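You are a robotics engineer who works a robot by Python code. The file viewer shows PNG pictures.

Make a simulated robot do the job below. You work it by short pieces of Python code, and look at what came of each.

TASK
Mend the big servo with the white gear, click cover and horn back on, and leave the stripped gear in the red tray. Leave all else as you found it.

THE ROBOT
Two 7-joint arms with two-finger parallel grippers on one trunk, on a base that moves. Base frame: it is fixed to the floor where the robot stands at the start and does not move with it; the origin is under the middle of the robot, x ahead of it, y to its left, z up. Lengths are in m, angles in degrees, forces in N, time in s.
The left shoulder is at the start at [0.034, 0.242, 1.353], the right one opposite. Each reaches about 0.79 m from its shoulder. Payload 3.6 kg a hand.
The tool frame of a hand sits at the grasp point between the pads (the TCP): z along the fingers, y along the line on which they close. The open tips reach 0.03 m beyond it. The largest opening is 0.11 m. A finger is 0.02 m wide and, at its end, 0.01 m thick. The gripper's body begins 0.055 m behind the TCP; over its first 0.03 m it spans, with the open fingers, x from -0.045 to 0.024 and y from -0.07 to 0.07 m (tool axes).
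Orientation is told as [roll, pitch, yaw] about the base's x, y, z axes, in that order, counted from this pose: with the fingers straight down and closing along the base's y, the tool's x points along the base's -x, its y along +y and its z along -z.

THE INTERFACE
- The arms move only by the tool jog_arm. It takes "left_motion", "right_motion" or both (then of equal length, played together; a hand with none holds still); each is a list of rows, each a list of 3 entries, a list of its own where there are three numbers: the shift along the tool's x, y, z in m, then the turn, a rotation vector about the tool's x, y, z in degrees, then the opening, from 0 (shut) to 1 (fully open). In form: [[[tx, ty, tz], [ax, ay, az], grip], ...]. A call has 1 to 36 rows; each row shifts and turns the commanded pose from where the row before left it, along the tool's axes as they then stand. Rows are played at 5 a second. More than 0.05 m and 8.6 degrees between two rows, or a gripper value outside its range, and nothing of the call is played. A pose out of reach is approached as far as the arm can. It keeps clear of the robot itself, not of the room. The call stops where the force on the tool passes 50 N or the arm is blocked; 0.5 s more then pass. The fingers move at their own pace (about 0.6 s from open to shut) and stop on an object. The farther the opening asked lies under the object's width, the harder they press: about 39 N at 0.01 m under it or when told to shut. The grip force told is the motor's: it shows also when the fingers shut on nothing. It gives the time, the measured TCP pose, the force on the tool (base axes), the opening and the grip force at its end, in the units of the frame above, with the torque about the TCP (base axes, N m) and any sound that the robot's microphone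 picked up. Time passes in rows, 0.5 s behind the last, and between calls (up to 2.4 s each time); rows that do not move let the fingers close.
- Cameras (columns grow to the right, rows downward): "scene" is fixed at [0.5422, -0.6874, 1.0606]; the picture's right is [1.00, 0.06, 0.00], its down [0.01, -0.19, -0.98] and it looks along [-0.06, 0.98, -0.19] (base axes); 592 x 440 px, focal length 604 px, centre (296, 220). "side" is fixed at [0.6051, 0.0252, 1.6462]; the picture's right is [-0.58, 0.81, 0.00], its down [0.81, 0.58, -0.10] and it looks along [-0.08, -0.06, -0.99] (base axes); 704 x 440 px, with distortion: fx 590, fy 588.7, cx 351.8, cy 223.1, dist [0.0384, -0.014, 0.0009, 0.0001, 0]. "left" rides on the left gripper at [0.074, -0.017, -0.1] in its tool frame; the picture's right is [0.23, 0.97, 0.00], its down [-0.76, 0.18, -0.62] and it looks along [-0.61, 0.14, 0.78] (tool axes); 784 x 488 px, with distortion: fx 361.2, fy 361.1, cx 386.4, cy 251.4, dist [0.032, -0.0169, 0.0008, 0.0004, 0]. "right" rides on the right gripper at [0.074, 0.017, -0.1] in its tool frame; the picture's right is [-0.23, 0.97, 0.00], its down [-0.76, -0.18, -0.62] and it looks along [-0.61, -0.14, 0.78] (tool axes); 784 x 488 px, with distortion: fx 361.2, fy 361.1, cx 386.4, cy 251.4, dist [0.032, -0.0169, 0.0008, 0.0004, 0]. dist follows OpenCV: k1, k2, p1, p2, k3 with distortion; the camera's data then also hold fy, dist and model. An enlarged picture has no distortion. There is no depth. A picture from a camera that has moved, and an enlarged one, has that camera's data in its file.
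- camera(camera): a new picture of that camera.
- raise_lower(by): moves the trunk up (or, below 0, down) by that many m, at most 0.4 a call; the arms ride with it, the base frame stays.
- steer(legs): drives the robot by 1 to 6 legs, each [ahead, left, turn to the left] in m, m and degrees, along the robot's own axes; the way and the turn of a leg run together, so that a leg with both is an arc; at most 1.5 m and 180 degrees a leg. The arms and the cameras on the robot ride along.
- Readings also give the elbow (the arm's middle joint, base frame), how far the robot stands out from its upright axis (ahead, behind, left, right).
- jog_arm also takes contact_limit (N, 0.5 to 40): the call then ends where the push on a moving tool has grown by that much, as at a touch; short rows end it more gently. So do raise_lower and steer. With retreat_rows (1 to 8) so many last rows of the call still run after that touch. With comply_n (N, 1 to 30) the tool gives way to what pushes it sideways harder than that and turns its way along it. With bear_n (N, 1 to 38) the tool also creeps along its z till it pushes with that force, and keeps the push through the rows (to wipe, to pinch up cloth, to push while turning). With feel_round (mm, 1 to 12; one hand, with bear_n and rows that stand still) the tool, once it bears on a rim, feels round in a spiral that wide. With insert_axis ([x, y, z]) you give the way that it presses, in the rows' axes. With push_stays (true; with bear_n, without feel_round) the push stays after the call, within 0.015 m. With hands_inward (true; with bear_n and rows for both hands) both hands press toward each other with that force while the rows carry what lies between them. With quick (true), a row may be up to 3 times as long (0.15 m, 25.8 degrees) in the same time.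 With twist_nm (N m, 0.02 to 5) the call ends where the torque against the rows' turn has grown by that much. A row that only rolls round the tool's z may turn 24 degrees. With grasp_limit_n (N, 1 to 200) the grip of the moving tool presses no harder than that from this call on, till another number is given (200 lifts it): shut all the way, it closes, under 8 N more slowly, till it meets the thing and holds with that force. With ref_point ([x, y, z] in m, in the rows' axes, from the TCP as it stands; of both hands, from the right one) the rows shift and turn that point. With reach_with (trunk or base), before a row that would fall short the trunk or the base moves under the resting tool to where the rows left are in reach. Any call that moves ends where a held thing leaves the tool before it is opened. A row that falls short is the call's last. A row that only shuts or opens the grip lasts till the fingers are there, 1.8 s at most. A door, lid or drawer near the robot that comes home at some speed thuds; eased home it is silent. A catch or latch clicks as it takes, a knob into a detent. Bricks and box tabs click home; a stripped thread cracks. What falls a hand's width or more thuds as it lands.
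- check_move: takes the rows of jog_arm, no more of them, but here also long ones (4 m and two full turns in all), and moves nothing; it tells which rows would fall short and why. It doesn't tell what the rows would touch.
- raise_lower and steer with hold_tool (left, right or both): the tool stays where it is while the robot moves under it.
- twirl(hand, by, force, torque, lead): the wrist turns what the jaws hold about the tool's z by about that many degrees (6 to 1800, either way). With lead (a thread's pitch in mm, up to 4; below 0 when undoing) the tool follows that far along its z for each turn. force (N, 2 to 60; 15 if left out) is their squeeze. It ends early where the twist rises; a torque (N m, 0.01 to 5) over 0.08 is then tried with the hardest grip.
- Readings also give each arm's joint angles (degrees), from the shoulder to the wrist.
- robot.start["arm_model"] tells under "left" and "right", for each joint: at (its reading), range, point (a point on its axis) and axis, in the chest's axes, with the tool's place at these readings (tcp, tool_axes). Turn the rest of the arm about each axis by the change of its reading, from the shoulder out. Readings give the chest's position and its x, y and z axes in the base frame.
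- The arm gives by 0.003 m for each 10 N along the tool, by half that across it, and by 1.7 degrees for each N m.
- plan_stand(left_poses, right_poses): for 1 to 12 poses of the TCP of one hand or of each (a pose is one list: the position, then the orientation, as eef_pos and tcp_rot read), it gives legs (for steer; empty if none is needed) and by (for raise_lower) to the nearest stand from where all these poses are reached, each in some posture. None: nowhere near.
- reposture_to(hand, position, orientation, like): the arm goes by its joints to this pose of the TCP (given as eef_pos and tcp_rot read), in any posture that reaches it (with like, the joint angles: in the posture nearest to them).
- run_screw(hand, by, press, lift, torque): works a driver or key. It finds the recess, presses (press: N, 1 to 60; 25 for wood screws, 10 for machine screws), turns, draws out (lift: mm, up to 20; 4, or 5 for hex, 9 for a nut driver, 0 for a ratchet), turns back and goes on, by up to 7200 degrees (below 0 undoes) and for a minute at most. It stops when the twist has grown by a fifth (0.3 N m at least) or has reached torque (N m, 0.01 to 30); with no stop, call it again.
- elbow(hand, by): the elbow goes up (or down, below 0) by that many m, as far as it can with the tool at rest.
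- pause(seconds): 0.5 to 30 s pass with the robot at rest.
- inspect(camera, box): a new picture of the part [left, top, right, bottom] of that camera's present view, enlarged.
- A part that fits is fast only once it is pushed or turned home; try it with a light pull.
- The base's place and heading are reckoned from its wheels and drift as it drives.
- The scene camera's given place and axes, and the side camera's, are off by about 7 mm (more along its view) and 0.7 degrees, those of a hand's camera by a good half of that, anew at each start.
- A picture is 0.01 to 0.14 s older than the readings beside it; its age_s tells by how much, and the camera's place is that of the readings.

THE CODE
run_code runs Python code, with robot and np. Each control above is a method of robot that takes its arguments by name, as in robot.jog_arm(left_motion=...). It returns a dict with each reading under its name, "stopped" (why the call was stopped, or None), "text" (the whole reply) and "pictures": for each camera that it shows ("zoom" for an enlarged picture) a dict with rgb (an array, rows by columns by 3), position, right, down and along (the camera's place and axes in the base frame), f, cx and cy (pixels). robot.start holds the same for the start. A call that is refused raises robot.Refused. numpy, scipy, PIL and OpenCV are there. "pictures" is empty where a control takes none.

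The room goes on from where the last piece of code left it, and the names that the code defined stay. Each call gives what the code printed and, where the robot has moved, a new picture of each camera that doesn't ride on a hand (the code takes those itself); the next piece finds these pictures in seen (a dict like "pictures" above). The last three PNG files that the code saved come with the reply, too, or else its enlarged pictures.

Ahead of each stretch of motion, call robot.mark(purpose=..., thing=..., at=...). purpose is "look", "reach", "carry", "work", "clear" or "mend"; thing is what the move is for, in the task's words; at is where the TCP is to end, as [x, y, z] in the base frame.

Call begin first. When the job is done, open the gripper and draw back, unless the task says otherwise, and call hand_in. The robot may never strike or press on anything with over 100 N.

Request:
begin()

```text
The code runs in /workdir/runs/start0.
clock: 0.0
left_eef_pos: [0.5138, 0.22, 1.0563]
left_tcp_rot: [0.0, 0.2, 0.0]
left_ft_force: [0.6, -0.2, -0.2]
left_ft_torque: [-0.05, -0.01, 0.01]
left_gripper_width: 0.1098
left_grasp_force: 0.1
left_joint angles: [54.9, 28.3, -48.2, 81.7, 101.0, -130.3, 84.0]
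left_elbow: [0.2718, 0.3684, 1.194]
right_eef_pos: [0.3652, -0.1906, 1.0054]
right_tcp_rot: [0.1, 0.0, 0.0]
right_ft_force: [-0.5, -0.2, 0.1]
right_ft_torque: [-0.01, -0.02, -0.01]
right_gripper_width: 0.1101
right_grasp_force: 0.0
right_joint angles: [56.1, 45.7, -76.9, 115.7, -152.2, 107.2, -146.7]
right_elbow: [0.2316, -0.4457, 1.2184]
trunk travel left (down, up): [-0.467, 0.296]
robot x, y, heading: [0.0005, -0.0003, -0.2]
stands out: [0.564, 0.303, 0.449, 0.513]
chest position: [0.0162, 0.0004, 1.3528]
chest axes: [[0.9992, 0.0, -0.04], [0.0, 1.0, 0.0], [0.04, 0.0, 0.9992]]
at 0 s; pictures: scene, side
```

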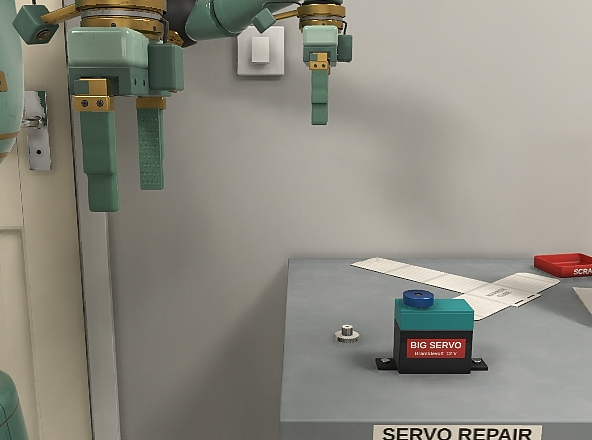

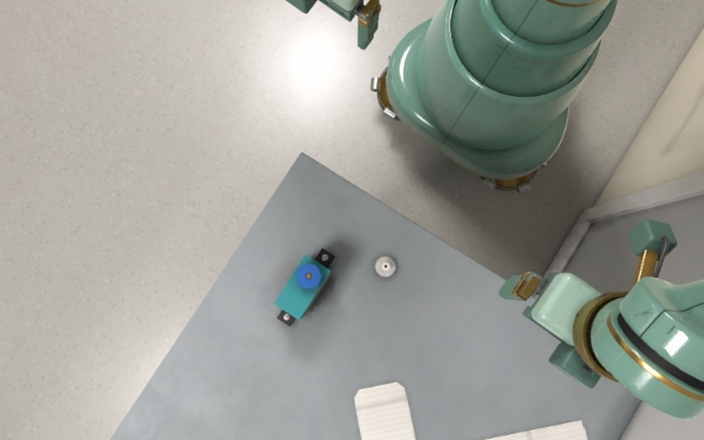

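```python
from PIL import Image
import cv2
print(robot.start.keys())
print(robot.start['arm_model'])
for k,p in robot.start['pictures'].items():
    print(k,{a:b for a,b in p.items() if a!='rgb'})
z1=robot.inspect(camera='scene',box=[320,270,500,400])['pictures']['zoom']
z2=robot.inspect(camera='side',box=[260,230,420,340])['pictures']['zoom']
z3=robot.inspect(camera='scene',box=[440,220,592,340])['pictures']['zoom']
for z in (z1,z2,z3): print({a:b for a,b in z.items() if a!='rgb'},z['rgb'].shape)
```

```text
dict_keys(['stopped', 'text', 'clock', 'left_eef_pos', 'left_tcp_rot', 'left_ft_force', 'left_ft_torque', 'left_gripper_width', 'left_grasp_force', 'left_joint angles', 'left_elbow', 'right_eef_pos', 'right_tcp_rot', 'right_ft_force', 'right_ft_torque', 'right_gripper_width', 'right_grasp_force', 'right_joint angles', 'right_elbow', 'trunk travel left (down, up)', 'robot x, y, heading', 'stands out', 'chest position', 'chest axes', 'pictures', 'arm_model'])
{'left': {'at': [54.92, 28.28, -48.23, 81.71, 101.05, -130.34, 84.04], 'range': [[-66.0, 170.0], [-23.0, 147.0], [-147.0, 147.0], [2.0, 144.0], [-164.0, 164.0], [-164.0, 164.0], [-172.0, 172.0]], 'point': [[0.0194, 0.1737, 0.0002], [0.0194, 0.2417, 0.0002], [0.0869, 0.2861, -0.0471], [0.2639, 0.3704, -0.1476], [0.3527, 0.3332, -0.1391], [0.5033, 0.2193, -0.0871], [0.5055, 0.2193, -0.142]], 'axis': [[0.0, -1.0, 0.0], [0.5743, 0.0, 0.8186], [-0.7209, -0.4738, 0.5058], [-0.17, -0.5866, -0.7919], [-0.7688, 0.5816, -0.2658], [-0.8803, -0.0907, 0.4658], [-0.0395, 0.0, 0.9992]], 'slides': [False, False, False, False, False, False, False], 'tcp': [0.5108, 0.2193, -0.2769], 'tool_axes': [[-0.9992, -0.0008, -0.0395], [-0.0008, 1.0, 0.0], [0.0395, 0.0, -0.9992]]}, 'right': {'at': [56.11, 45.75, -76.92, 115.67, -152.21, 107.23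, -146.72], 'range': [[-66.0, 170.0], [-23.0, 147.0], [-147.0, 147.0], [2.0, 144.0], [-164.0, 164.0], [-164.0, 164.0], [-172.0, 172.0]], 'point': [[0.0194, -0.1737, 0.0002], [0.0194, -0.2417, 0.0002], [0.0736, -0.3087, -0.0361], [0.2208, -0.4453, -0.1269], [0.2804, -0.3705, -0.1408], [0.3557, -0.1898, -0.1433], [0.3579, -0.1898, -0.1983]], 'axis': [[0.0, -1.0, 0.0], [-0.5572, 0.0, -0.8304], [0.5795, -0.7163, -0.3888], [0.4081, -0.1579, 0.8992], [0.3848, 0.9229, -0.0126], [-0.4545, 0.7243, -0.5185], [0.0396, 0.0002, -0.9992]], 'slides': [False, False, False, False, False, False, False], 'tcp': [0.3632, -0.1897, -0.3332], 'tool_axes': [[-0.9992, 0.0007, -0.0396], [0.0007, 1.0, 0.0002], [0.0396, 0.0002, -0.9992]]}}
scene {'position': array([ 0.5422, -0.6874,  1.0606]), 'right': array([0.9984, 0.0565, 0.    ]), 'down': array([ 0.0105, -0.1856, -0.9826]), 'along': array([-0.0555,  0.981 , -0.1859]), 'f': 604.4, 'cx': 296.0, 'cy': 220.0, 'age_s': 0.046}
right {'position': array([ 0.2916, -0.1721,  1.107 ]), 'right': array([0.2288, 0.9735, 0.0013]), 'down': array([ 0.7614, -0.1797,  0.6228]), 'along': array([ 0.6066, -0.1415, -0.7823]), 'f': 361.2, 'cx': 386.4, 'cy': 251.4, 'fy': 361.1, 'dist': array([ 0.032 , -0.0169,  0.0008,  0.0004,  0.    ]), 'model': 'radial', 'age_s': 0.02}
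left {'position': array([0.4413, 0.2014, 1.1566]), 'right': array([-0.2276,  0.9738,  0.0015]), 'down': array([0.7616, 0.1771, 0.6234]), 'along': array([ 0.6067,  0.143 , -0.7819]), 'f': 361.2, 'cx': 386.4, 'cy': 251.4, 'fy': 361.1, 'dist': array([ 0.032 , -0.0169,  0.0008,  0.0004,  0.    ]), 'model': 'radial', 'age_s': 0.03}
side {'position': array([0.6051, 0.0252, 1.6462]), 'right': array([-0.5809,  0.814 ,  0.    ]), 'down': array([ 0.8096,  0.5778, -0.1039]), 'along': array([-0.0846, -0.0604, -0.9946]), 'f': 590.0, 'cx': 351.8, 'cy': 223.1, 'fy': 588.7, 'dist': array([ 0.0384, -0.014 ,  0.0009,  0.0001,  0.    ]), 'model': 'radial', 'age_s': 0.036}
{'position': array([ 0.5422, -0.6874,  1.0606]), 'right': array([0.9984, 0.0565, 0.    ]), 'down': array([ 0.0105, -0.1856, -0.9826]), 'along': array([-0.0555,  0.981 , -0.1859]), 'f': 1988.0, 'cx': -78.9, 'cy': -158.2, 'age_s': 0.046} (440, 592, 3)
{'position': array([0.6051, 0.0252, 1.6462]), 'right': array([-0.5809,  0.814 ,  0.    ]), 'down': array([ 0.8096,  0.5778, -0.1039]), 'along': array([-0.0846, -0.0604, -0.9946]), 'f': 2367.5, 'cx': 399.2, 'cy': -27.7, 'age_s': 0.036} (442, 704, 3)
{'position': array([ 0.5422, -0.6874,  1.0606]), 'right': array([0.9984, 0.0565, 0.    ]), 'down': array([ 0.0105, -0.1856, -0.9826]), 'along': array([-0.0555,  0.981 , -0.1859]), 'f': 2216.3, 'cx': -493.3, 'cy': 0.0, 'age_s': 0.046} (440, 592, 3)
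at 0 s; pictures: 002_zoom.png, 003_zoom.png, 004_zoom.png
```

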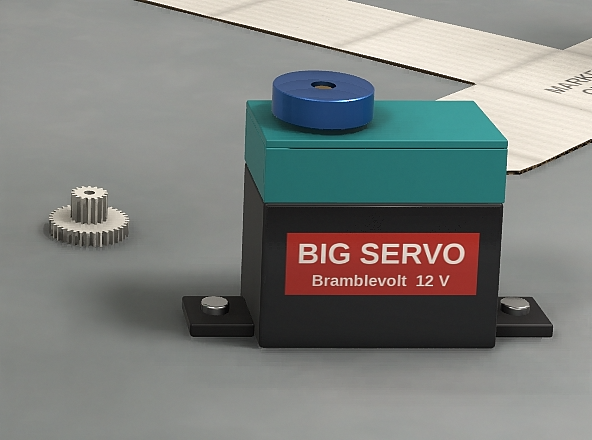

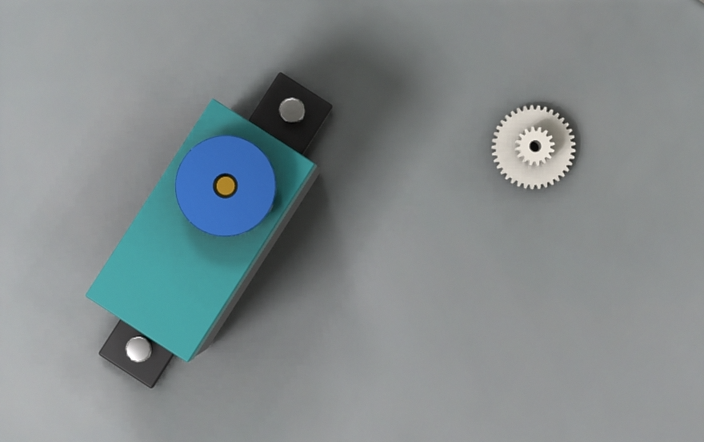

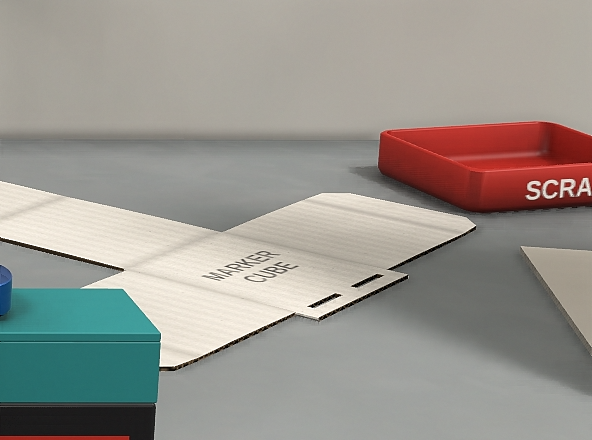

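```python
L0=robot.camera(camera='left')['pictures']['left']; R0=robot.camera(camera='right')['pictures']['right']
Image.fromarray(L0['rgb']).save('L.png'); Image.fromarray(R0['rgb']).save('R.png')
z4=robot.inspect(camera='scene',box=[340,340,592,440])['pictures']['zoom']
Image.fromarray(z4['rgb']).save('z4.png')
```

```text
at 0 s; pictures: L.png, R.png, z4.png
```

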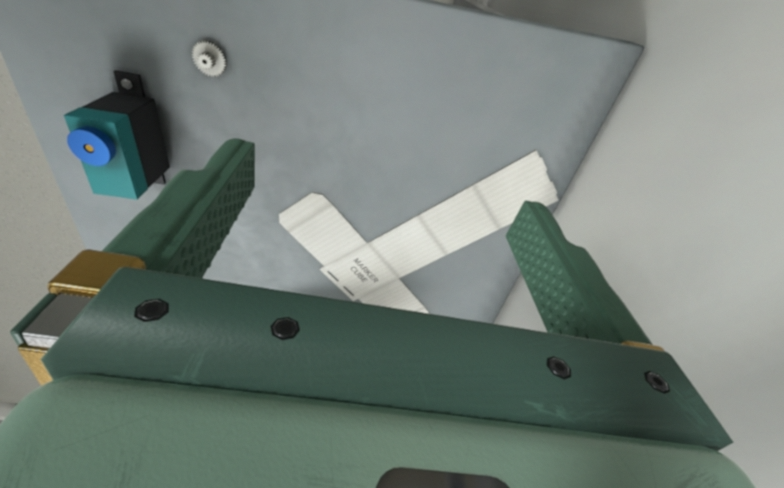

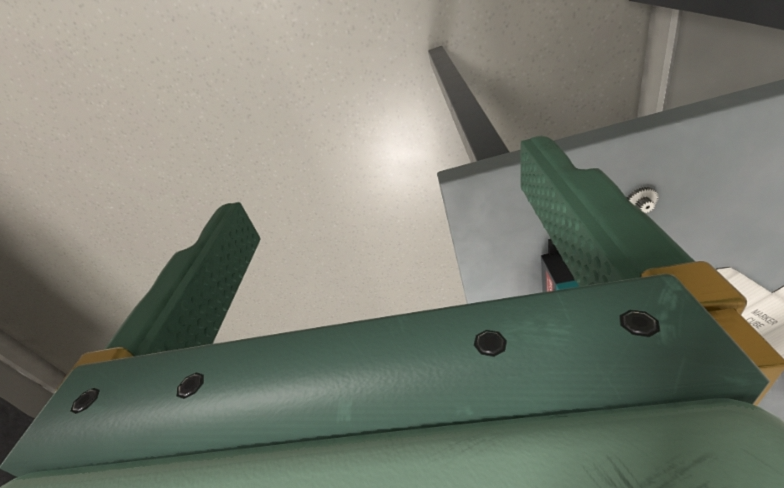

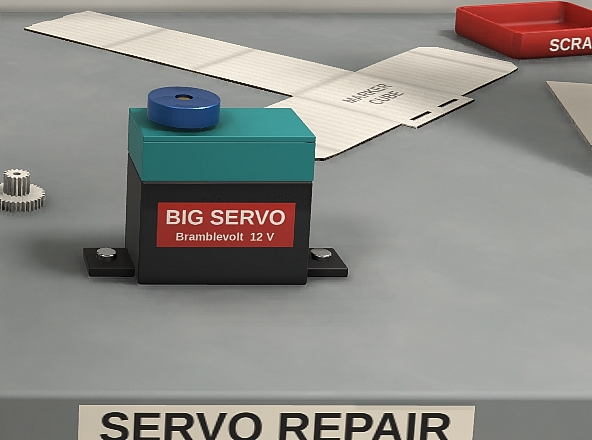

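```python
from scipy.spatial.transform import Rotation as Rot
def ray(p,u,v):
    f=p['f']; fy=p.get('fy',f)
    if 'dist' in p:
        K=np.array([[f,0,p['cx']],[0,fy,p['cy']],[0,0,1.]])
        x,y=cv2.undistortPoints(np.array([[[u,v]]],float),K,np.array(p['dist'],float))[0,0]
    else: x,y=(u-p['cx'])/f,(v-p['cy'])/fy
    d=np.array(p['right'])*x+np.array(p['down'])*y+np.array(p['along'])
    return np.array(p['position'],float),d/np.linalg.norm(d)
def proj(p,X):
    d=np.array(X,float)-p['position']; c=np.array([d@p['right'],d@p['down'],d@p['along']]).T
    f=p['f']; fy=p.get('fy',f)
    K=np.array([[f,0,p['cx']],[0,fy,p['cy']],[0,0,1.]])
    return cv2.projectPoints(c.reshape(-1,3),np.zeros(3),np.zeros(3),K,np.array(p.get('dist',np.zeros(5)),float))[0].reshape(-1,2).squeeze()
def tri(*obs):
    A=np.zeros((3,3));b=np.zeros(3);rs=[ray(*o) for o in obs]
    for o,d in rs:
        M=np.eye(3)-np.outer(d,d);A+=M;b+=M@o
    X=np.linalg.solve(A,b)
    return X,[round(float(np.linalg.norm(np.cross(X-o,d))),4) for o,d in rs]
def onz(p,u,v,z):
    o,d=ray(p,u,v); return o+d*(z-o[2])/d[2]
def zoom(cam,box,name=None):
    z=robot.inspect(camera=cam,box=[int(b) for b in box])['pictures']['zoom']
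    if name: Image.fromarray(z['rgb']).save(name)
    return z
np.set_printoptions(precision=4,suppress=True)
zl=zoom('left',[50,20,250,210],'a.png')
zs=zoom('scene',[370,280,495,380],'b.png')
zd=zoom('side',[250,244,368,330],'c.png')
for z in (zl,zs,zd): print(z['rgb'].shape,z['f'])
```

```text
(488, 784, 3) 938.5
(440, 592, 3) 2659.6
(442, 704, 3) 3026.2
at 0 s; pictures: a.png, b.png, c.png
```

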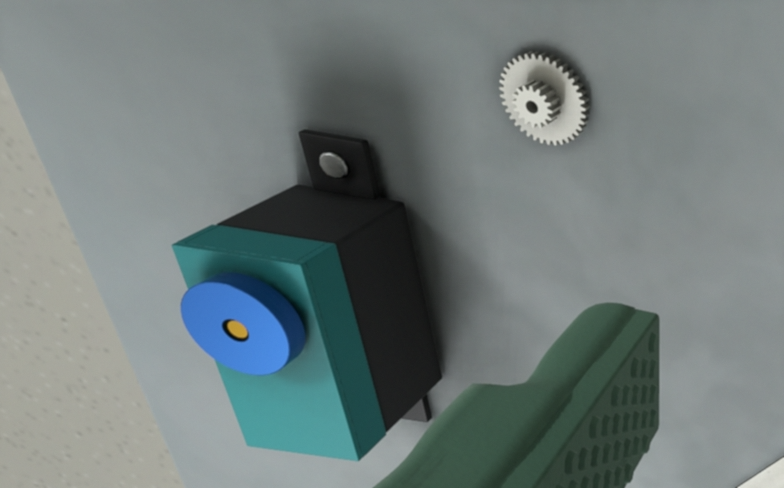

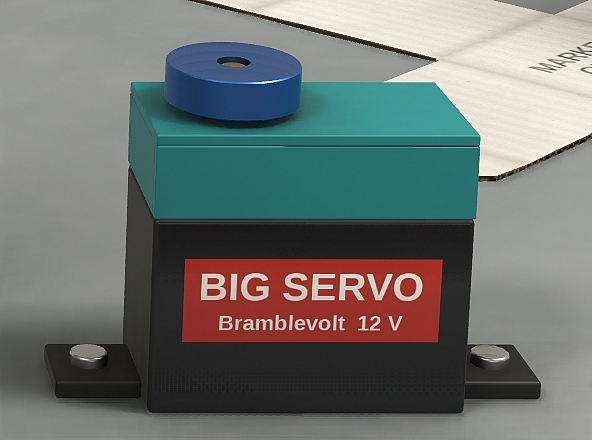

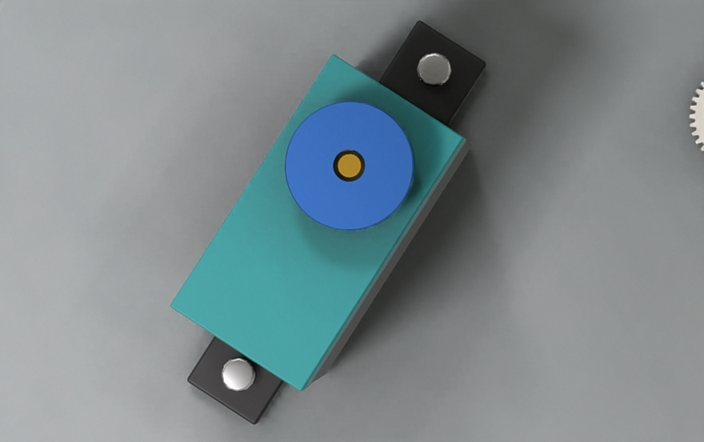

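```python
pts={'horn':[(zl,235.5,329),(zs,233.5,61.5),(zd,349,165.5)],
'c00':[(zl,173,246),(zs,157,137),(zd,334,54)],
'c01':[(zl,303,265),(zs,131,83),(zd,464,139)],
'c10':[(zl,248,445),(zs,480,136),(zd,170,306)],
'c11':[(zl,359,460),(zs,437,82),(zd,301,391)],
'gear':[(zl,531.5,107),(z1,89,191),(z2,535,146)],
'bolt':[(zl,332,164),(zs,88,351),(zd,434,68)],
}
for k,o in pts.items():
    print(k,*tri(*o),'| sc+side',*tri(o[1],o[2]),'| l+sc',*tri(o[0],o[1]),'| l+side',*tri(o[0],o[2]))
S0=robot.start['pictures']['scene'];D0=robot.start['pictures']['side']
print('table corner',tri((S0,280,421),(D0,302,152),(R0,440,183)))
print('table corner far',tri((S0,289,259),(L0,641,46)))
```

```text
horn [ 0.6337 -0.0277  0.8483] [0.0066, 0.0099, 0.0042] | sc+side [ 0.636  -0.0296  0.8529] [0.0064, 0.0064] | l+sc [ 0.636  -0.0264  0.8478] [0.0081, 0.0081] | l+side [ 0.6304 -0.0291  0.8409] [0.0005, 0.0005]
c00 [ 0.6127 -0.049   0.8359] [0.0056, 0.0092, 0.0046] | sc+side [ 0.6147 -0.0509  0.8399] [0.0064, 0.0064] | l+sc [ 0.6151 -0.0476  0.8354] [0.0072, 0.0072] | l+side [ 0.6092 -0.0505  0.8297] [0.001, 0.001]
c01 [ 0.6104 -0.0074  0.8361] [0.0062, 0.0094, 0.0041] | sc+side [ 0.6127 -0.0094  0.8404] [0.0062, 0.0062] | l+sc [ 0.6125 -0.006   0.8356] [0.0077, 0.0077] | l+side [ 0.607  -0.0089  0.8287] [0.0005, 0.0005]
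c10 [ 0.6923 -0.0458  0.835 ] [0.0067, 0.0102, 0.0045] | sc+side [ 0.694  -0.0477  0.8402] [0.0068, 0.0068] | l+sc [ 0.695  -0.0448  0.8345] [0.0083, 0.0083] | l+side [ 0.6892 -0.0468  0.8278] [0.0008, 0.0008]
c11 [ 0.6901 -0.0044  0.8353] [0.0071, 0.0108, 0.0045] | sc+side [ 0.6921 -0.0064  0.8406] [0.007, 0.007] | l+sc [ 0.6929 -0.0035  0.8348] [0.0088, 0.0088] | l+side [ 0.6868 -0.0051  0.8276] [0.0006, 0.0006]
gear [0.5575 0.0517 0.7805] [0.006, 0.0087, 0.0034] | sc+side [0.5603 0.0496 0.7839] [0.0056, 0.0056] | l+sc [0.5591 0.0533 0.78  ] [0.0072, 0.0072] | l+side [0.554  0.0502 0.7715] [0.0, 0.0]
bolt [ 0.5988 -0.0292  0.7705] [0.0061, 0.0094, 0.004] | sc+side [ 0.6014 -0.0311  0.7744] [0.0062, 0.0062] | l+sc [ 0.6008 -0.0278  0.7699] [0.0076, 0.0076] | l+side [ 0.5953 -0.031   0.7628] [0.0003, 0.0003]
table corner (array([ 0.4886, -0.1551,  0.7601]), [0.0085, 0.0039, 0.0056])
table corner far (array([0.4564, 0.4506, 0.7669]), [0.0078, 0.0078])
at 0 s; pictures: none, as the robot has not moved
```

```python
for zt in (0.757,0.765):
    print(zt,[onz(z3,*uv,zt) for uv in [(481,211),(379,172)]],[onz(z3,*uv,zt+0.02) for uv in [(553,122),(381,131),(480,171)]])
    print('card',[onz(z3,*uv,zt) for uv in [(521,248),(476,229),(323,194),(176,368)]])
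    print('table',onz(S0,280,421,zt),onz(S0,289,259,zt),onz(S0,592,421,zt),onz(S0,530,258,zt))
print(robot.plan_stand(left_poses=[[0.65,-0.03,0.83,0,0,0],[0.555,0.05,0.78,0,0,0],[0.65,-0.03,0.95,0,0,0]],right_poses=[[0.65,-0.03,0.83,0,0,0],[0.65,-0.03,0.95,0,0,0],[0.6,-0.1,0.78,0,0,0]])['text'])
f1=zoom('scene',[60,90,200,220],'a.png')
f2=zoom('scene',[270,55,370,130],'b.png')
f3=zoom('side',[480,250,600,325],'c.png')
```

```text
0.757 [array([0.9598, 0.3862, 0.757 ]), array([0.9339, 0.4578, 0.757 ])] [array([1.0343, 0.4913, 0.777 ]), array([0.9362, 0.4661, 0.777 ]), array([0.9581, 0.387 , 0.777 ])]
card [array([0.9553, 0.3245, 0.757 ]), array([0.9459, 0.3546, 0.757 ]), array([0.8918, 0.413 , 0.757 ]), array([0.7577, 0.1539, 0.757 ])]
table [ 0.4957 -0.1439  0.757 ] [0.4614 0.4919 0.757 ] [ 0.801  -0.1266  0.757 ] [0.9488 0.5276 0.757 ]
0.765 [array([0.9488, 0.3579, 0.765 ]), array([0.9236, 0.4276, 0.765 ])] [array([1.0204, 0.4581, 0.785 ]), array([0.9251, 0.4335, 0.785 ]), array([0.9463, 0.3567, 0.785 ])]
card [array([0.9445, 0.2979, 0.765 ]), array([0.9353, 0.3272, 0.765 ]), array([0.8826, 0.384 , 0.765 ]), array([0.752 , 0.1317, 0.765 ])]
table [ 0.497  -0.1582  0.765 ] [0.4635 0.4608 0.765 ] [ 0.7941 -0.1414  0.765 ] [0.9381 0.4956 0.765 ]
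legs: [[0.15, 0.0, 0.0]]
by: -0.3
at 0 s; pictures: scene, side, a.png, b.png, c.png
```

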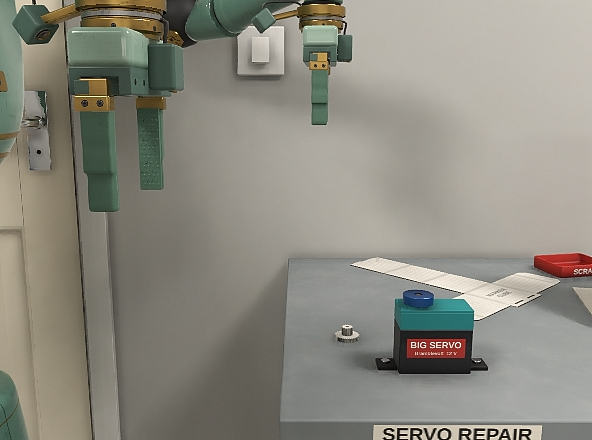

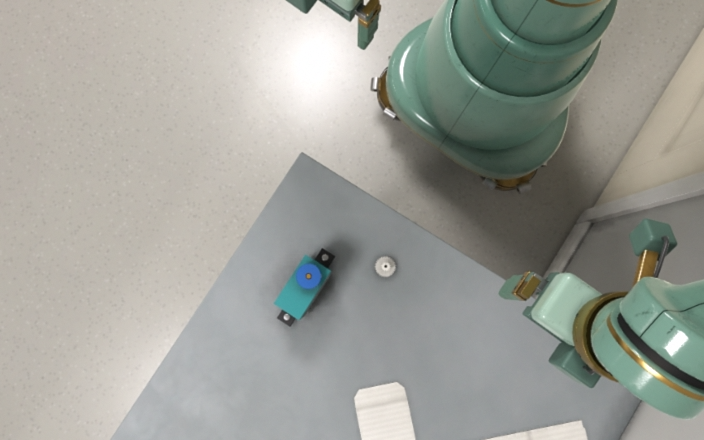

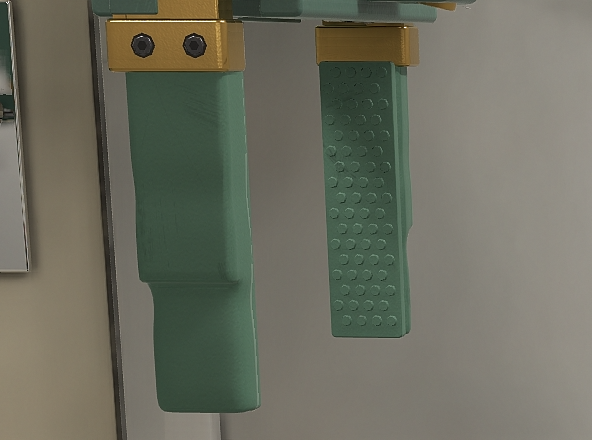

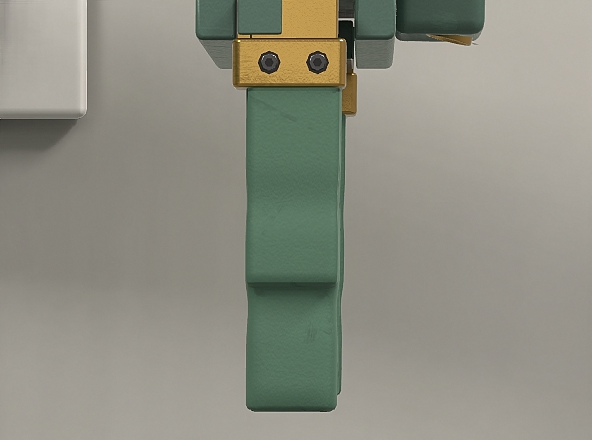

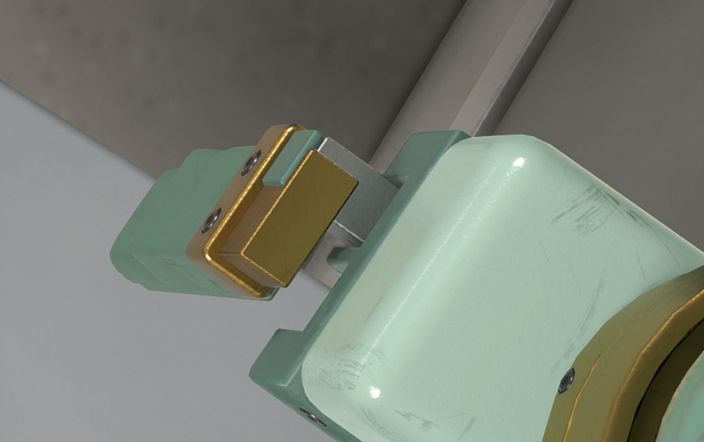

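```python
R00=np.diag([-1.,1,-1])
def Rtool(rpy): return Rot.from_euler('xyz',rpy,degrees=True).as_matrix()@R00
def rpy_of(R): return Rot.from_matrix(R@R00.T).as_euler('xyz',degrees=True)
st=robot.start
def T(r,h): return np.array(r[h+'_eef_pos'],float),Rtool(r[h+'_tcp_rot'])
p,R=T(st,'right')
for y in (0.055,-0.065):
    print([proj(f1,p+R@np.array([x,y,0.03])) for x in (0.01,-0.01)])
p,R=T(st,'left')
for y in (0.055,-0.065):
    print([proj(f2,p+R@np.array([x,y,0.03])) for x in (0.01,-0.01)])
print('camL in tool',R.T@(L0['position']-p))
g1=zoom('left',[180,110,310,191]);g2=zoom('left',[470,180,600,261])
g3=zoom('right',[170,180,300,261]);g4=zoom('right',[480,120,610,201])
ims=[]
for g,h,y in ((g1,'left',-0.055),(g2,'left',0.055),(g3,'right',-0.055),(g4,'right',0.055)):
    p,R=T(st,h); im=g['rgb'].copy()
    for x in (0.01,-0.01):
        uv=proj(g,p+R@np.array([x,y,0.03])); print(h,x,y,uv); cv2.circle(im,tuple(int(round(a)) for a in uv),3,(255,0,0),-1)
    ims.append(im)
Image.fromarray(np.hstack(ims[:2])).save('a.png');Image.fromarray(np.hstack(ims[2:])).save('b.png')
f4=zoom('side',[310,0,430,75],'c.png')
p,R=T(st,'right');print([proj(f4,p+R@np.array([x,y,0.03])) for x in (0.01,-0.01) for y in (0.055,0.065)])
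```

```text
[array([297.2221, 365.1554]), array([368.2396, 365.7672])]
[array([119.7552, 447.7925]), array([208.9564, 448.7691])]
[array([214.5084, 426.9134]), array([288.9922, 427.3278])]
[array([194.0739, 445.2174]), array([279.0468, 445.7144])]
camL in tool [ 0.0728 -0.0186 -0.1   ]
left 0.01 -0.055 [431.5138 199.6077]
left -0.01 -0.055 [430.9869 479.7666]
left 0.01 0.055 [332.9824 130.5951]
left -0.01 0.055 [209.3426 357.2604]
right 0.01 -0.055 [480.3946 137.7496]
right -0.01 -0.055 [601.9019 361.9514]
right 0.01 0.055 [242.2719 148.8399]
right -0.01 0.055 [244.1568 425.2701]
[array([316.453 , 189.8385]), array([357.0032, 217.5695]), array([258.7513, 267.7749]), array([299.3486, 295.6431])]
at 0 s; pictures: a.png, b.png, c.png
```

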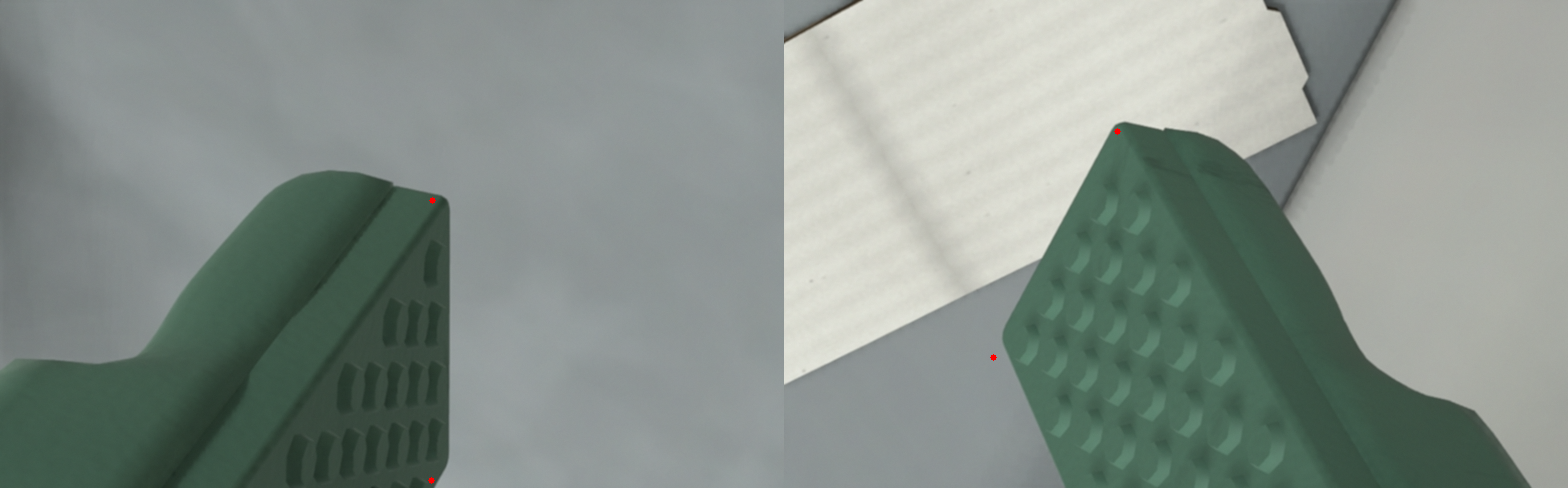

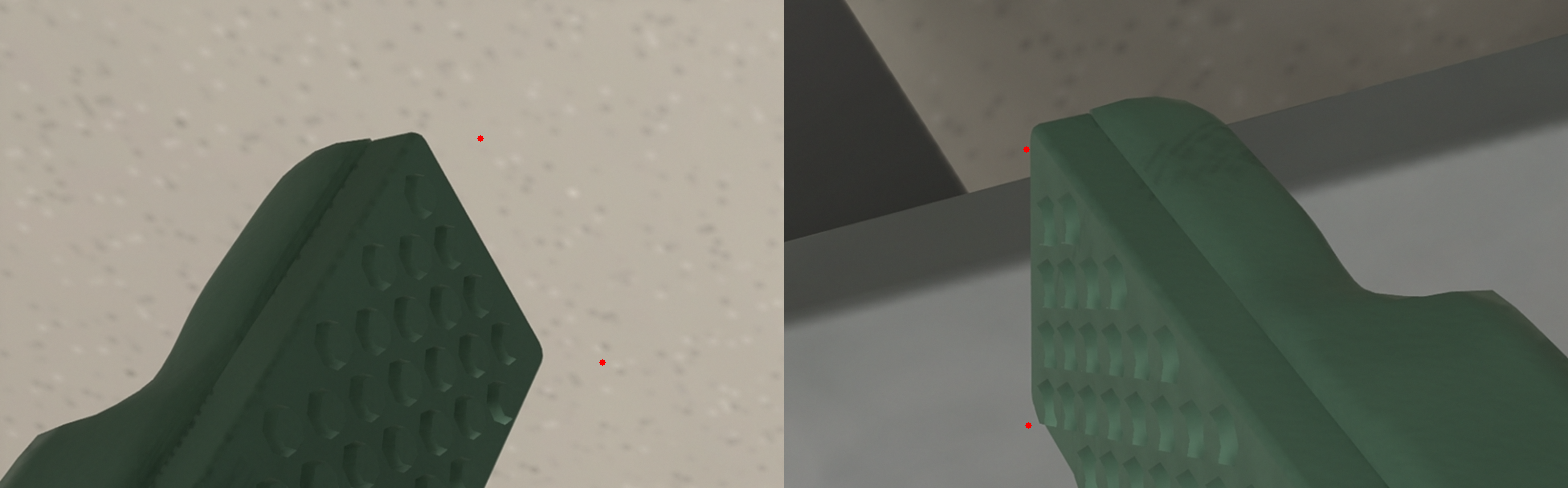

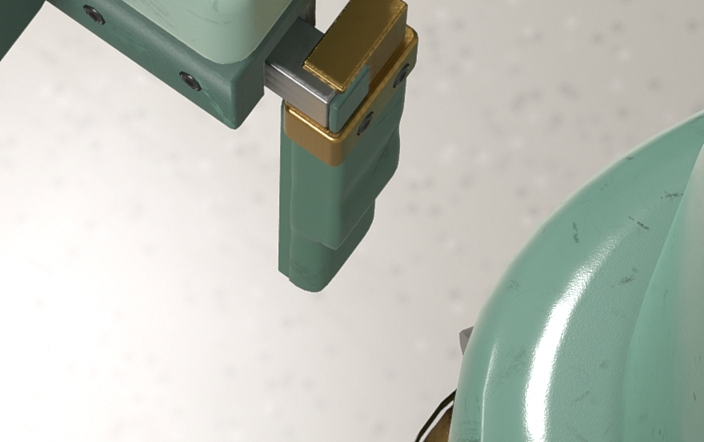

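```python
from scipy.optimize import least_squares
def meta(p): return {k:(np.array(v,float) if k in('position','right','down','along','dist') else v) for k,v in p.items() if k!='rgb'}
def camR(p):
    M=np.array([p['right'],p['down'],p['along']]).T
    U,_,Vt=np.linalg.svd(M); return U@Vt
def corr(p,c):
    q=dict(p); M=camR(p); q['position']=np.array(p['position'])+M@c[:3]
    M2=M@Rot.from_rotvec(c[3:6]).as_matrix(); q['right'],q['down'],q['along']=M2.T; return q
CAMS=['scene','side','left','right']
OBS=[] # cam,pic,u,v,name or fixed point, sigma(m at the point)
for k,o in pts.items():
    for cam,(p,u,v) in zip(['left','scene','side'],o): OBS.append((cam,meta(p),u,v,k,0.0004))
OBS+=[('scene',meta(S0),280,421,'tc',0.002),('side',meta(D0),302,152,'tc',0.002),('right',meta(R0),440,183,'tc',0.002),('scene',meta(S0),289,259,'tf',0.003),('left',meta(L0),641,46,'tf',0.003),('right',meta(R0),648,207,'gear',0.001)]
pr,Rr=T(st,'right');pl,Rl=T(st,'left')
FR=lambda x,y:pr+Rr@np.array([x,y,0.03]); FL=lambda x,y:pl+Rl@np.array([x,y,0.03])
OBS+=[('scene',meta(f1),368,336.5,FR(0,0.055),0.0007),('scene',meta(f1),204,412,FR(0,-0.064),0.0007),('scene',meta(f2),291.5,411,FL(0,-0.064),0.0007),
('side',meta(f4),279,271,FR(-0.01,0.055),0.001),
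('left',meta(g1),449,332,FL(0,-0.055),0.0006),('left',meta(g2),275,229,FL(0,0.055),0.0006),
('right',meta(g3),483,242,FR(0,-0.055),0.0006),('right',meta(g4),247,266,FR(0,0.055),0.0006)]
def BA(OBS):
    names=sorted({o[4] for o in OBS if isinstance(o[4],str)})
    X0=[tri(*[(o[1],o[2],o[3]) for o in OBS if isinstance(o[4],str) and o[4]==n])[0] for n in names]
    def res(x):
        C={c:x[6*i:6*i+6] for i,c in enumerate(CAMS)};P={n:x[24+3*i:27+3*i] for i,n in enumerate(names)}
        r=[]
        for c in CAMS:
            s=1 if c in('scene','side') else 0.55
            r+=list(C[c]/(s*np.array([0.004,0.004,0.007,0.007,0.007,0.007])))
        for cam,p,u,v,n,s in OBS:
            q=corr(p,C[cam]);o,d=ray(q,u,v);X=P[n] if isinstance(n,str) else n
            r+=list(np.cross(X-o,d)/s)
        return np.array(r)
    s=least_squares(res,np.r_[np.zeros(24),np.ravel(X0)])
    x=s.x
    return {c:x[6*i:6*i+6] for i,c in enumerate(CAMS)},{n:x[24+3*i:27+3*i] for i,n in enumerate(names)},s
C,P,s=BA(OBS)
print(s.cost)
for c in C: print(c,C[c][:3]*1000,np.degrees(C[c][3:]))
for n in P: print(n,P[n])
print(np.linalg.norm(s.fun[24:].reshape(-1,3),axis=1).round(1))
```

```text
11.8555837809524
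scene [-5.1325  6.8251  3.3746] [-0.0822 -0.5034 -0.0542]
side [-1.6213  0.7732 -1.8212] [ 0.0651 -0.0065 -0.5306]
left [-0.2168  1.0922 -2.2141] [-0.1551 -0.1999 -0.0612]
right [1.8451 0.3279 5.6972] [-0.0132  0.0394 -0.0005]
bolt [ 0.596 -0.032  0.767]
c00 [ 0.61   -0.0517  0.8327]
c01 [ 0.6075 -0.0098  0.8326]
c10 [ 0.6894 -0.047   0.8328]
c11 [ 0.687  -0.0055  0.8329]
gear [0.5543 0.0491 0.7758]
horn [ 0.6309 -0.0298  0.8452]
tc [ 0.4866 -0.157   0.7568]
tf [0.4492 0.4548 0.7578]
[0.5 0.3 0.3 1.5 0.8 0.8 0.3 0.3 0.2 0.3 0.1 0.2 1.  1.2 0.3 0.4 0.8 0.5
 0.5 0.3 0.3 0.1 0.2 0.1 0.3 0.3 0.  0.4 0.2 0.8 0.4 0.7 0.6 0.4 0.2]
at 0 s; pictures: none, as the robot has not moved
```

```python
def cc(cam,p): return corr(p,C[cam])
def onplane(p,u,v,X,n):
    o,d=ray(p,u,v); n=np.array(n,float); return o+d*((np.array(X)-o)@n)/(d@n)
q=cc('scene',zs)
nrm=np.array([-np.sin(np.radians(3.3)),np.cos(np.radians(3.3)),0])
print('cover bottom',onplane(q,155,219,P['c00'],nrm),onplane(q,477,218,P['c00'],nrm),'plate',onplane(q,157,146,P['c00'],nrm))
print('body bottom',onplane(q,148,413,P['c00'],nrm),onplane(q,464,413,P['c00'],nrm))
qd=cc('side',zd)
print('horn dia',np.linalg.norm(onz(qd,285,165.5,0.845)-onz(qd,413,165.5,0.845)))
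print('horn front top/bottom',onplane(q,240,83,P['horn']-[0,0.017,0],[0,1,0]),onplane(q,240,120,P['horn']-[0,0.017,0],[0,1,0]))
qd=cc('side',z2)
print('gear dia',np.linalg.norm(onz(qd,491.5,146,0.765)-onz(qd,576.5,146,0.765)),np.linalg.norm(onz(qd,515,146,0.776)-onz(qd,555,146,0.776)))
q=cc('scene',z3); zt=0.757
print('tray',[onz(q,*uv,zt) for uv in [(481,211),(379,172)]],[onz(q,*uv,zt+0.02) for uv in [(553,122),(381,131),(480,171)]])
print('card',[onz(q,*uv,zt) for uv in [(521,248),(476,229),(323,194),(176,368)]])
q=cc('side',D0); print([onz(q,*uv,zt) for uv in [(355,395),(400,383),(302,152),(500,281),(110,440)]])
zg=zoom('scene',[300,300,398,373],'a.png')
for pose in ([0.98,0.41,0.81,0,0,0],[0.98,0.41,0.81,0,-30,0],[0.98,0.41,0.81,0,-45,15],[0.97,0.40,0.80,0,-60,15]):
    r=robot.plan_stand(left_poses=[pose]);print(pose,r['text'])
    r=robot.plan_stand(left_poses=[pose,[0.65,-0.03,0.84,0,0,0],[0.555,0.05,0.79,0,0,0]],right_poses=[[0.65,-0.03,0.84,0,0,0],[0.6,-0.1,0.79,0,0,0]]);print('  all',r['text'])
```

```text
cover bottom [ 0.61   -0.0517  0.8111] [ 0.6898 -0.0471  0.8115] plate [ 0.6099 -0.0517  0.8301]
body bottom [ 0.6098 -0.0517  0.7594] [ 0.6893 -0.0471  0.7596]
horn dia 0.033824689704899755
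horn front top/bottom [ 0.6303 -0.0468  0.8452] [ 0.6306 -0.0468  0.8356]
gear dia 0.03163402313490975 0.01470114483625905
tray [array([0.9327, 0.3588, 0.757 ]), array([0.9069, 0.4277, 0.757 ])] [array([1.0027, 0.4582, 0.777 ]), array([0.9082, 0.4333, 0.777 ]), array([0.9301, 0.3574, 0.777 ])]
card [array([0.929 , 0.2993, 0.757 ]), array([0.9196, 0.3283, 0.757 ]), array([0.8665, 0.3843, 0.757 ]), array([0.7389, 0.133 , 0.757 ])]
[array([0.7331, 0.123 , 0.757 ]), array([0.6802, 0.1665, 0.757 ]), array([ 0.4863, -0.157 ,  0.757 ]), array([0.4702, 0.2007, 0.757 ]), array([ 0.9915, -0.1272,  0.757 ])]
[0.98, 0.41, 0.81, 0, 0, 0] legs: [[0.3, 0.15, 0.0], [0.0, 0.0, -30.0]]
by: -0.3
  all legs: [[0.3, 0.15, 0.0], [0.0, 0.0, -30.0]]
by: -0.2
[0.98, 0.41, 0.81, 0, -30, 0] legs: [[0.3, 0.15, 0.0]]
by: -0.3
  all legs: [[0.3, 0.15, 0.0], [0.0, 0.0, -15.0]]
by: -0.2
[0.98, 0.41, 0.81, 0, -45, 15] legs: [[0.3, 0.15, 0.0]]
by: -0.3
  all legs: [[0.15, 0.075, 0.0], [0.0, 0.0, -15.0]]
by: -0.4
[0.97, 0.4, 0.8, 0, -60, 15] legs: [[0.225, 0.075, 0.0]]
by: -0.3
  all legs: [[0.15, 0.075, 0.0]]
by: -0.4
at 0 s; pictures: scene, side, a.png
```

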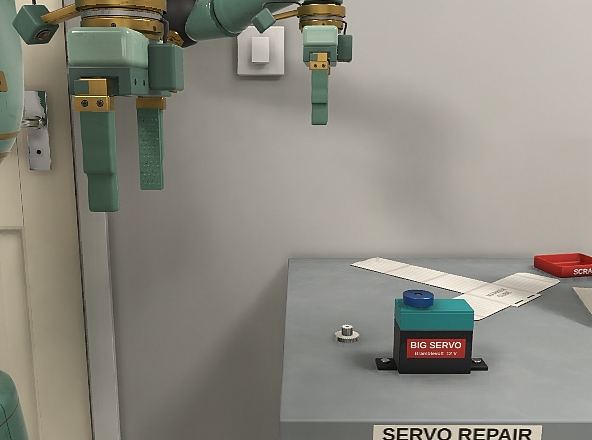

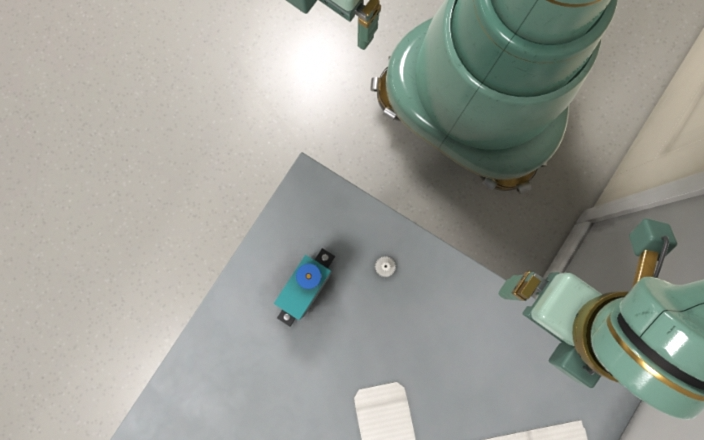

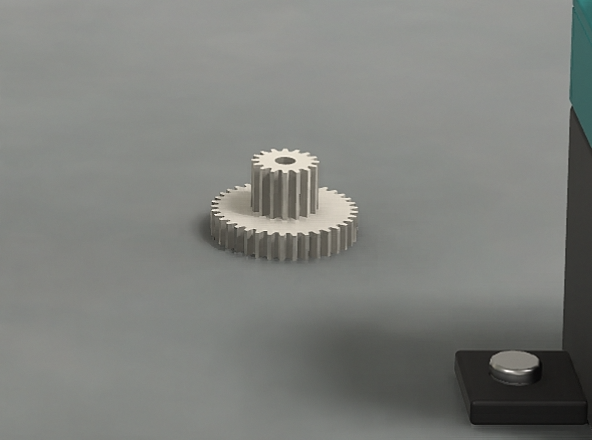

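```python
w1=zoom('side',[480,40,704,300],'a.png')
w2=zoom('scene',[0,0,300,223],'b.png')
w3=zoom('side',[340,0,640,200],'c.png')
```

```text
at 0 s; pictures: a.png, b.png, c.png
```

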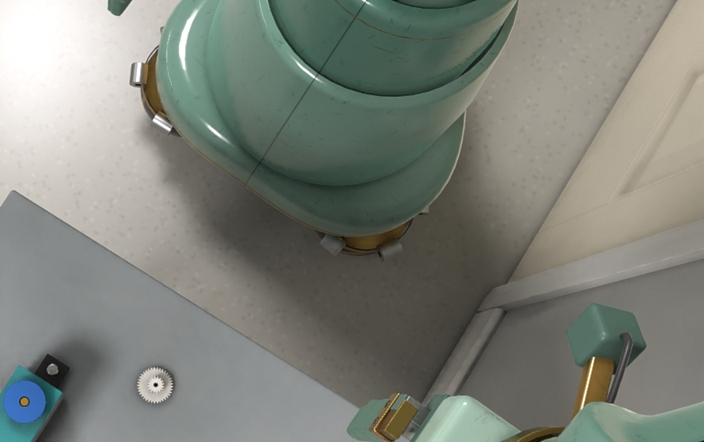

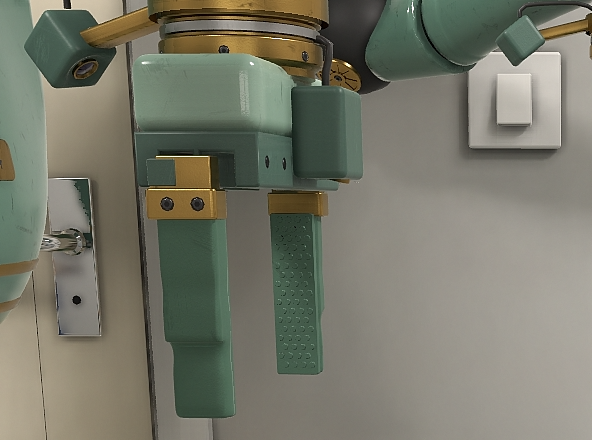

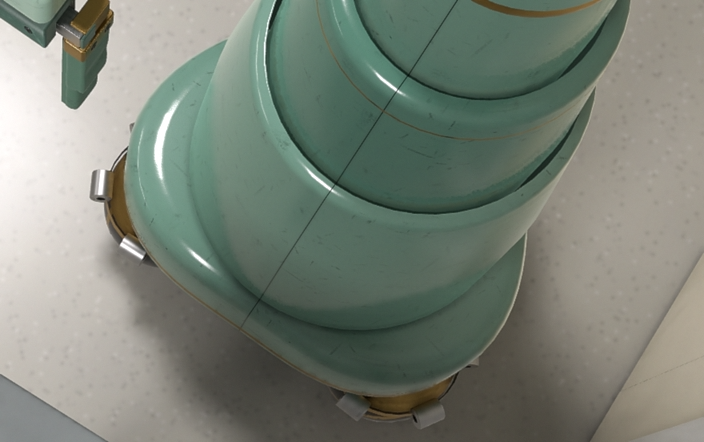

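```python
q=cc('side',w1)
print('door bottom',onz(q,508,282,0.0),onz(q,676,0,0.0))
print('skirting floor',onz(q,478,312,0),onz(q,424,393,0))
print('skirt top',onz(q,504,311,0.08),onz(q,458,394,0.08))
print('wheel',onz(q,333,252,0.06),onz(q,390,260,0.06),onz(q,165,130,0.06),'base front',onz(q,245,188,0.15),onz(q,261,162,0.25))
q=cc('side',w3)
for uv in [(242,328),(260,298),(335,185),(410,75)]: print('centreline',onplane(q,*uv,[0,0,0],[0,1,0]))
q=cc('scene',w2)
for y in (0.45,0.47,0.5): print('switch',y,onplane(q,469,52,[0,y,0],[0,1,0]),onplane(q,561,149,[0,y,0],[0,1,0]),'handle',onplane(q,75,240,[0,y,0],[0,1,0]))
print('body',onplane(q,47,190,[0,0,0],[0,1,0]),onplane(cc('scene',S0),24,438,[0,0,0],[0,1,0]))
q=cc('right',R0); print('leg foot',onz(q,436,48,0),'skirting',onz(q,655,8,0),onz(q,640,110,0))
AM=st['arm_model']
def fk(h,qd,full=False):
    m=AM[h];M=np.eye(3);t=np.zeros(3);ps=[]
    for a,p,q0,qq in zip(m['axis'],m['point'],m['at'],qd):
        p=np.array(p);ps.append(M@p+t)
        Ri=Rot.from_rotvec(np.array(a)/np.linalg.norm(a)*np.radians(qq-q0)).as_matrix()
        t=M@(p-Ri@p)+t;M=M@Ri
    out=(M@np.array(m['tcp'])+t,M@np.array(m['tool_axes']).T)
    return out+(ps,) if full else out
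cp=np.array(st['chest position']);cR=np.array(st['chest axes']).T
for h in('left','right'):
    p,R,ps=fk(h,st[h+'_joint angles'],True);print(cp+cR@p,cR@R,cp+cR@ps[3])
```

```text
door bottom [0.0269 0.4437 0.    ] [-0.5469  0.4068  0.    ]
skirting floor [0.0977 0.4313 0.    ] [0.2606 0.4339 0.    ]
skirt top [0.097  0.4437 0.08  ] [0.2475 0.4578 0.08  ]
wheel [0.1725 0.175  0.06  ] [0.1295 0.2561 0.06  ] [ 0.1681 -0.159   0.06  ] base front [0.1948 0.0024 0.15  ] [0.1781 0.0006 0.25  ]
centreline [0.1682 0.     0.0765]
centreline [0.1887 0.     0.2857]
centreline [0.1533 0.     0.559 ]
centreline [0.1051 0.     0.6942]
switch 0.45 [0.3566 0.45   1.1933] [0.4413 0.45   1.106 ] handle [-0.0316  0.45    1.0219]
switch 0.47 [0.3534 0.47   1.1958] [0.4396 0.47   1.1069] handle [-0.0416  0.47    1.0214]
switch 0.5 [0.3487 0.5    1.1995] [0.437  0.5    1.1083] handle [-0.0566  0.5     1.0205]
body [0.1793 0.     1.063 ] [ 0.1418 -0.      0.6331]
leg foot [ 0.5029 -0.0813  0.    ] skirting [0.5429 0.4671 0.    ] [0.8034 0.4794 0.    ]
[0.5156 0.22   1.0556] [[-1.     -0.0013 -0.0001]
 [-0.0014  1.     -0.    ]
 [ 0.0001 -0.     -1.    ]] [0.2739 0.3709 1.1947]
[ 0.3657 -0.1887  1.0055] [[-1.     -0.0002 -0.    ]
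 [-0.0002  1.      0.0015]
 [ 0.      0.0014 -1.    ]] [ 0.2319 -0.4447  1.217 ]
at 0 s; pictures: none, as the robot has not moved
```

```python
def ik(h,p,R,cp,cR,q0,w=0.02):
    pc=cR.T@(np.array(p)-cp);Rc=cR.T@R;rg=np.array(AM[h]['range']);q0=np.clip(q0,rg[:,0]+1e-3,rg[:,1]-1e-3)
    def f(q):
        a,b=fk(h,q);return np.r_[(a-pc)*1000,Rot.from_matrix(b@Rc.T).as_rotvec(degrees=True)*3,(q-q0)*w]
    s=least_squares(f,q0,bounds=(rg[:,0],rg[:,1]));q=s.x
    return q,np.linalg.norm(s.fun[:6]),cp+cR@fk(h,q,True)[2][3]
def stand(x,y,hd,dz):
    Rz=Rot.from_euler('z',hd,degrees=True).as_matrix();return Rz@cp+[x,y,dz],Rz@cR
for S in [(0.24,-0.04,-15,-0.15),(0.25,-0.03,-20,-0.15),(0.25,-0.03,-20,-0.2)]:
    c1,c2=stand(*S);print(S)
    for h,poses in (('left',[(0.63,-0.03,0.92,0,0,3),(0.63,-0.03,0.86,0,0,3),(0.6,0.16,0.79,0,0,3),(0.555,0.05,0.795,0,0,3),(0.65,-0.03,0.84,0,0,3),(0.8,0.12,0.92,0,-15,10),(0.945,0.395,0.81,0,-30,18)]),('right',[(0.65,-0.03,0.92,0,0,3),(0.65,-0.03,0.84,0,0,3),(0.55,-0.1,0.795,0,0,3),(0.58,-0.22,0.9,0,0,3)])):
        q=np.array(st[h+'_joint angles'])
        for po in poses:
            q,e,el=ik(h,po[:3],Rtool(po[3:]),c1,c2,q);print(' ',h,po,q.round(0),round(e,1),el.round(3))
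```

```text
(0.24, -0.04, -15, -0.15)
  left (0.63, -0.03, 0.92, 0, 0, 3) [  60.   31.  -70.  114.  111. -129.  140.] 0.0 [0.607 0.254 1.058]
  left (0.63, -0.03, 0.86, 0, 0, 3) [  51.   30.  -69.  110.   98. -123.  131.] 0.0 [0.583 0.254 1.021]
  left (0.6, 0.16, 0.79, 0, 0, 3) [ 32.  63. -67. 121.  79. -92. 103.] 0.0 [0.496 0.417 1.064]
  left (0.555, 0.05, 0.795, 0, 0, 3) [  37.   44.  -74.  124.   80. -109.  127.] 0.0 [0.529 0.337 1.007]
  left (0.65, -0.03, 0.84, 0, 0, 3) [  52.   30.  -71.  104.   94. -116.  124.] 0.0 [0.586 0.252 1.024]
  left (0.8, 0.12, 0.92, 0, -15, 10) [  57.   48.  -60.  100.   90. -110.  104.] 0.0 [0.58  0.344 1.084]
  left (0.945, 0.395, 0.81, 0, -30, 18) [ 57.  45. -60.  31.  76. -50.  35.] 0.1 [0.586 0.326 1.075]
  right (0.65, -0.03, 0.92, 0, 0, 3) [  72.   -9.  -83.   74. -150.  115. -155.] 0.0 [ 0.509 -0.282  1.101]
  right (0.65, -0.03, 0.84, 0, 0, 3) [  63.  -10.  -85.   66. -153.  106. -155.] 0.0 [ 0.49  -0.27   1.058]
  right (0.55, -0.1, 0.795, 0, 0, 3) [  55.   10.  -91.   97. -161.  106. -143.] 0.0 [ 0.447 -0.369  1.014]
  right (0.58, -0.22, 0.9, 0, 0, 3) [  68.   29.  -83.  111. -149.  113. -155.] 0.0 [ 0.435 -0.47   1.087]
(0.25, -0.03, -20, -0.15)
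  left (0.63, -0.03, 0.92, 0, 0, 3) [  59.   35.  -70.  120.  112. -128.  145.] 0.0 [0.637 0.255 1.061]
  left (0.63, -0.03, 0.86, 0, 0, 3) [  49.   34.  -69.  115.   98. -122.  137.] 0.0 [0.613 0.258 1.024]
  left (0.6, 0.16, 0.79, 0, 0, 3) [ 31.  68. -71. 126.  75. -86. 109.] 0.0 [0.534 0.422 1.084]
  left (0.555, 0.05, 0.795, 0, 0, 3) [  37.   48.  -77.  128.   77. -107.  133.] 0.0 [0.567 0.338 1.016]
  left (0.65, -0.03, 0.84, 0, 0, 3) [  52.   35.  -73.  109.   94. -114.  129.] 0.0 [0.619 0.258 1.032]
  left (0.8, 0.12, 0.92, 0, -15, 10) [  56.   57.  -62.  107.   91. -108.  109.] 0.0 [0.605 0.361 1.099]
  left (0.945, 0.395, 0.81, 0, -30, 18) [ 48.  58. -61.  50.  74. -50.  50.] 0.0 [0.587 0.374 1.084]
  right (0.65, -0.03, 0.92, 0, 0, 3) [  72.  -12.  -84.   73. -150.  115. -157.] 0.0 [ 0.498 -0.276  1.102]
  right (0.65, -0.03, 0.84, 0, 0, 3) [  63.  -14.  -87.   65. -153.  105. -157.] 0.0 [ 0.48  -0.262  1.059]
  right (0.55, -0.1, 0.795, 0, 0, 3) [  56.    7.  -92.   96. -161.  106. -146.] 0.0 [ 0.433 -0.363  1.015]
  right (0.58, -0.22, 0.9, 0, 0, 3) [  69.   25.  -84.  108. -148.  113. -158.] 0.0 [ 0.42  -0.461  1.088]
(0.25, -0.03, -20, -0.2)
  left (0.63, -0.03, 0.92, 0, 0, 3) [  70.   37.  -74.  122.  121. -127.  149.] 0.0 [0.658 0.254 1.06 ]
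  left (0.63, -0.03, 0.86, 0, 0, 3) [  60.   36.  -74.  119.  108. -123.  143.] 0.0 [0.64  0.257 1.017]
  left (0.6, 0.16, 0.79, 0, 0, 3) [ 43.  73. -76. 133.  83. -90. 113.] 0.0 [0.543 0.43  1.067]
  left (0.555, 0.05, 0.795, 0, 0, 3) [  50.   50.  -84.  135.   87. -109.  141.] 0.0 [0.598 0.336 1.005]
  left (0.65, -0.03, 0.84, 0, 0, 3) [  63.   37.  -79.  114.  104. -114.  134.] 0.0 [0.644 0.259 1.027]
  left (0.8, 0.12, 0.92, 0, -15, 10) [  68.   59.  -68.  109.  100. -111.  113.] 0.0 [0.614 0.366 1.086]
  left (0.945, 0.395, 0.81, 0, -30, 18) [ 55.  65. -68.  59.  78. -55.  56.] 0.0 [0.582 0.396 1.067]
  right (0.65, -0.03, 0.92, 0, 0, 3) [  78.  -12.  -82.   75. -147.  119. -158.] 0.0 [ 0.506 -0.28   1.084]
  right (0.65, -0.03, 0.84, 0, 0, 3) [  69.  -13.  -86.   71. -151.  111. -157.] 0.0 [ 0.492 -0.272  1.037]
  right (0.55, -0.1, 0.795, 0, 0, 3) [  61.    7.  -91.  102. -158.  112. -145.] 0.0 [ 0.449 -0.371  0.991]
  right (0.58, -0.22, 0.9, 0, 0, 3) [  75.   25.  -82.  111. -145.  118. -159.] 0.0 [ 0.429 -0.466  1.067]
at 0 s; pictures: none, as the robot has not moved
```

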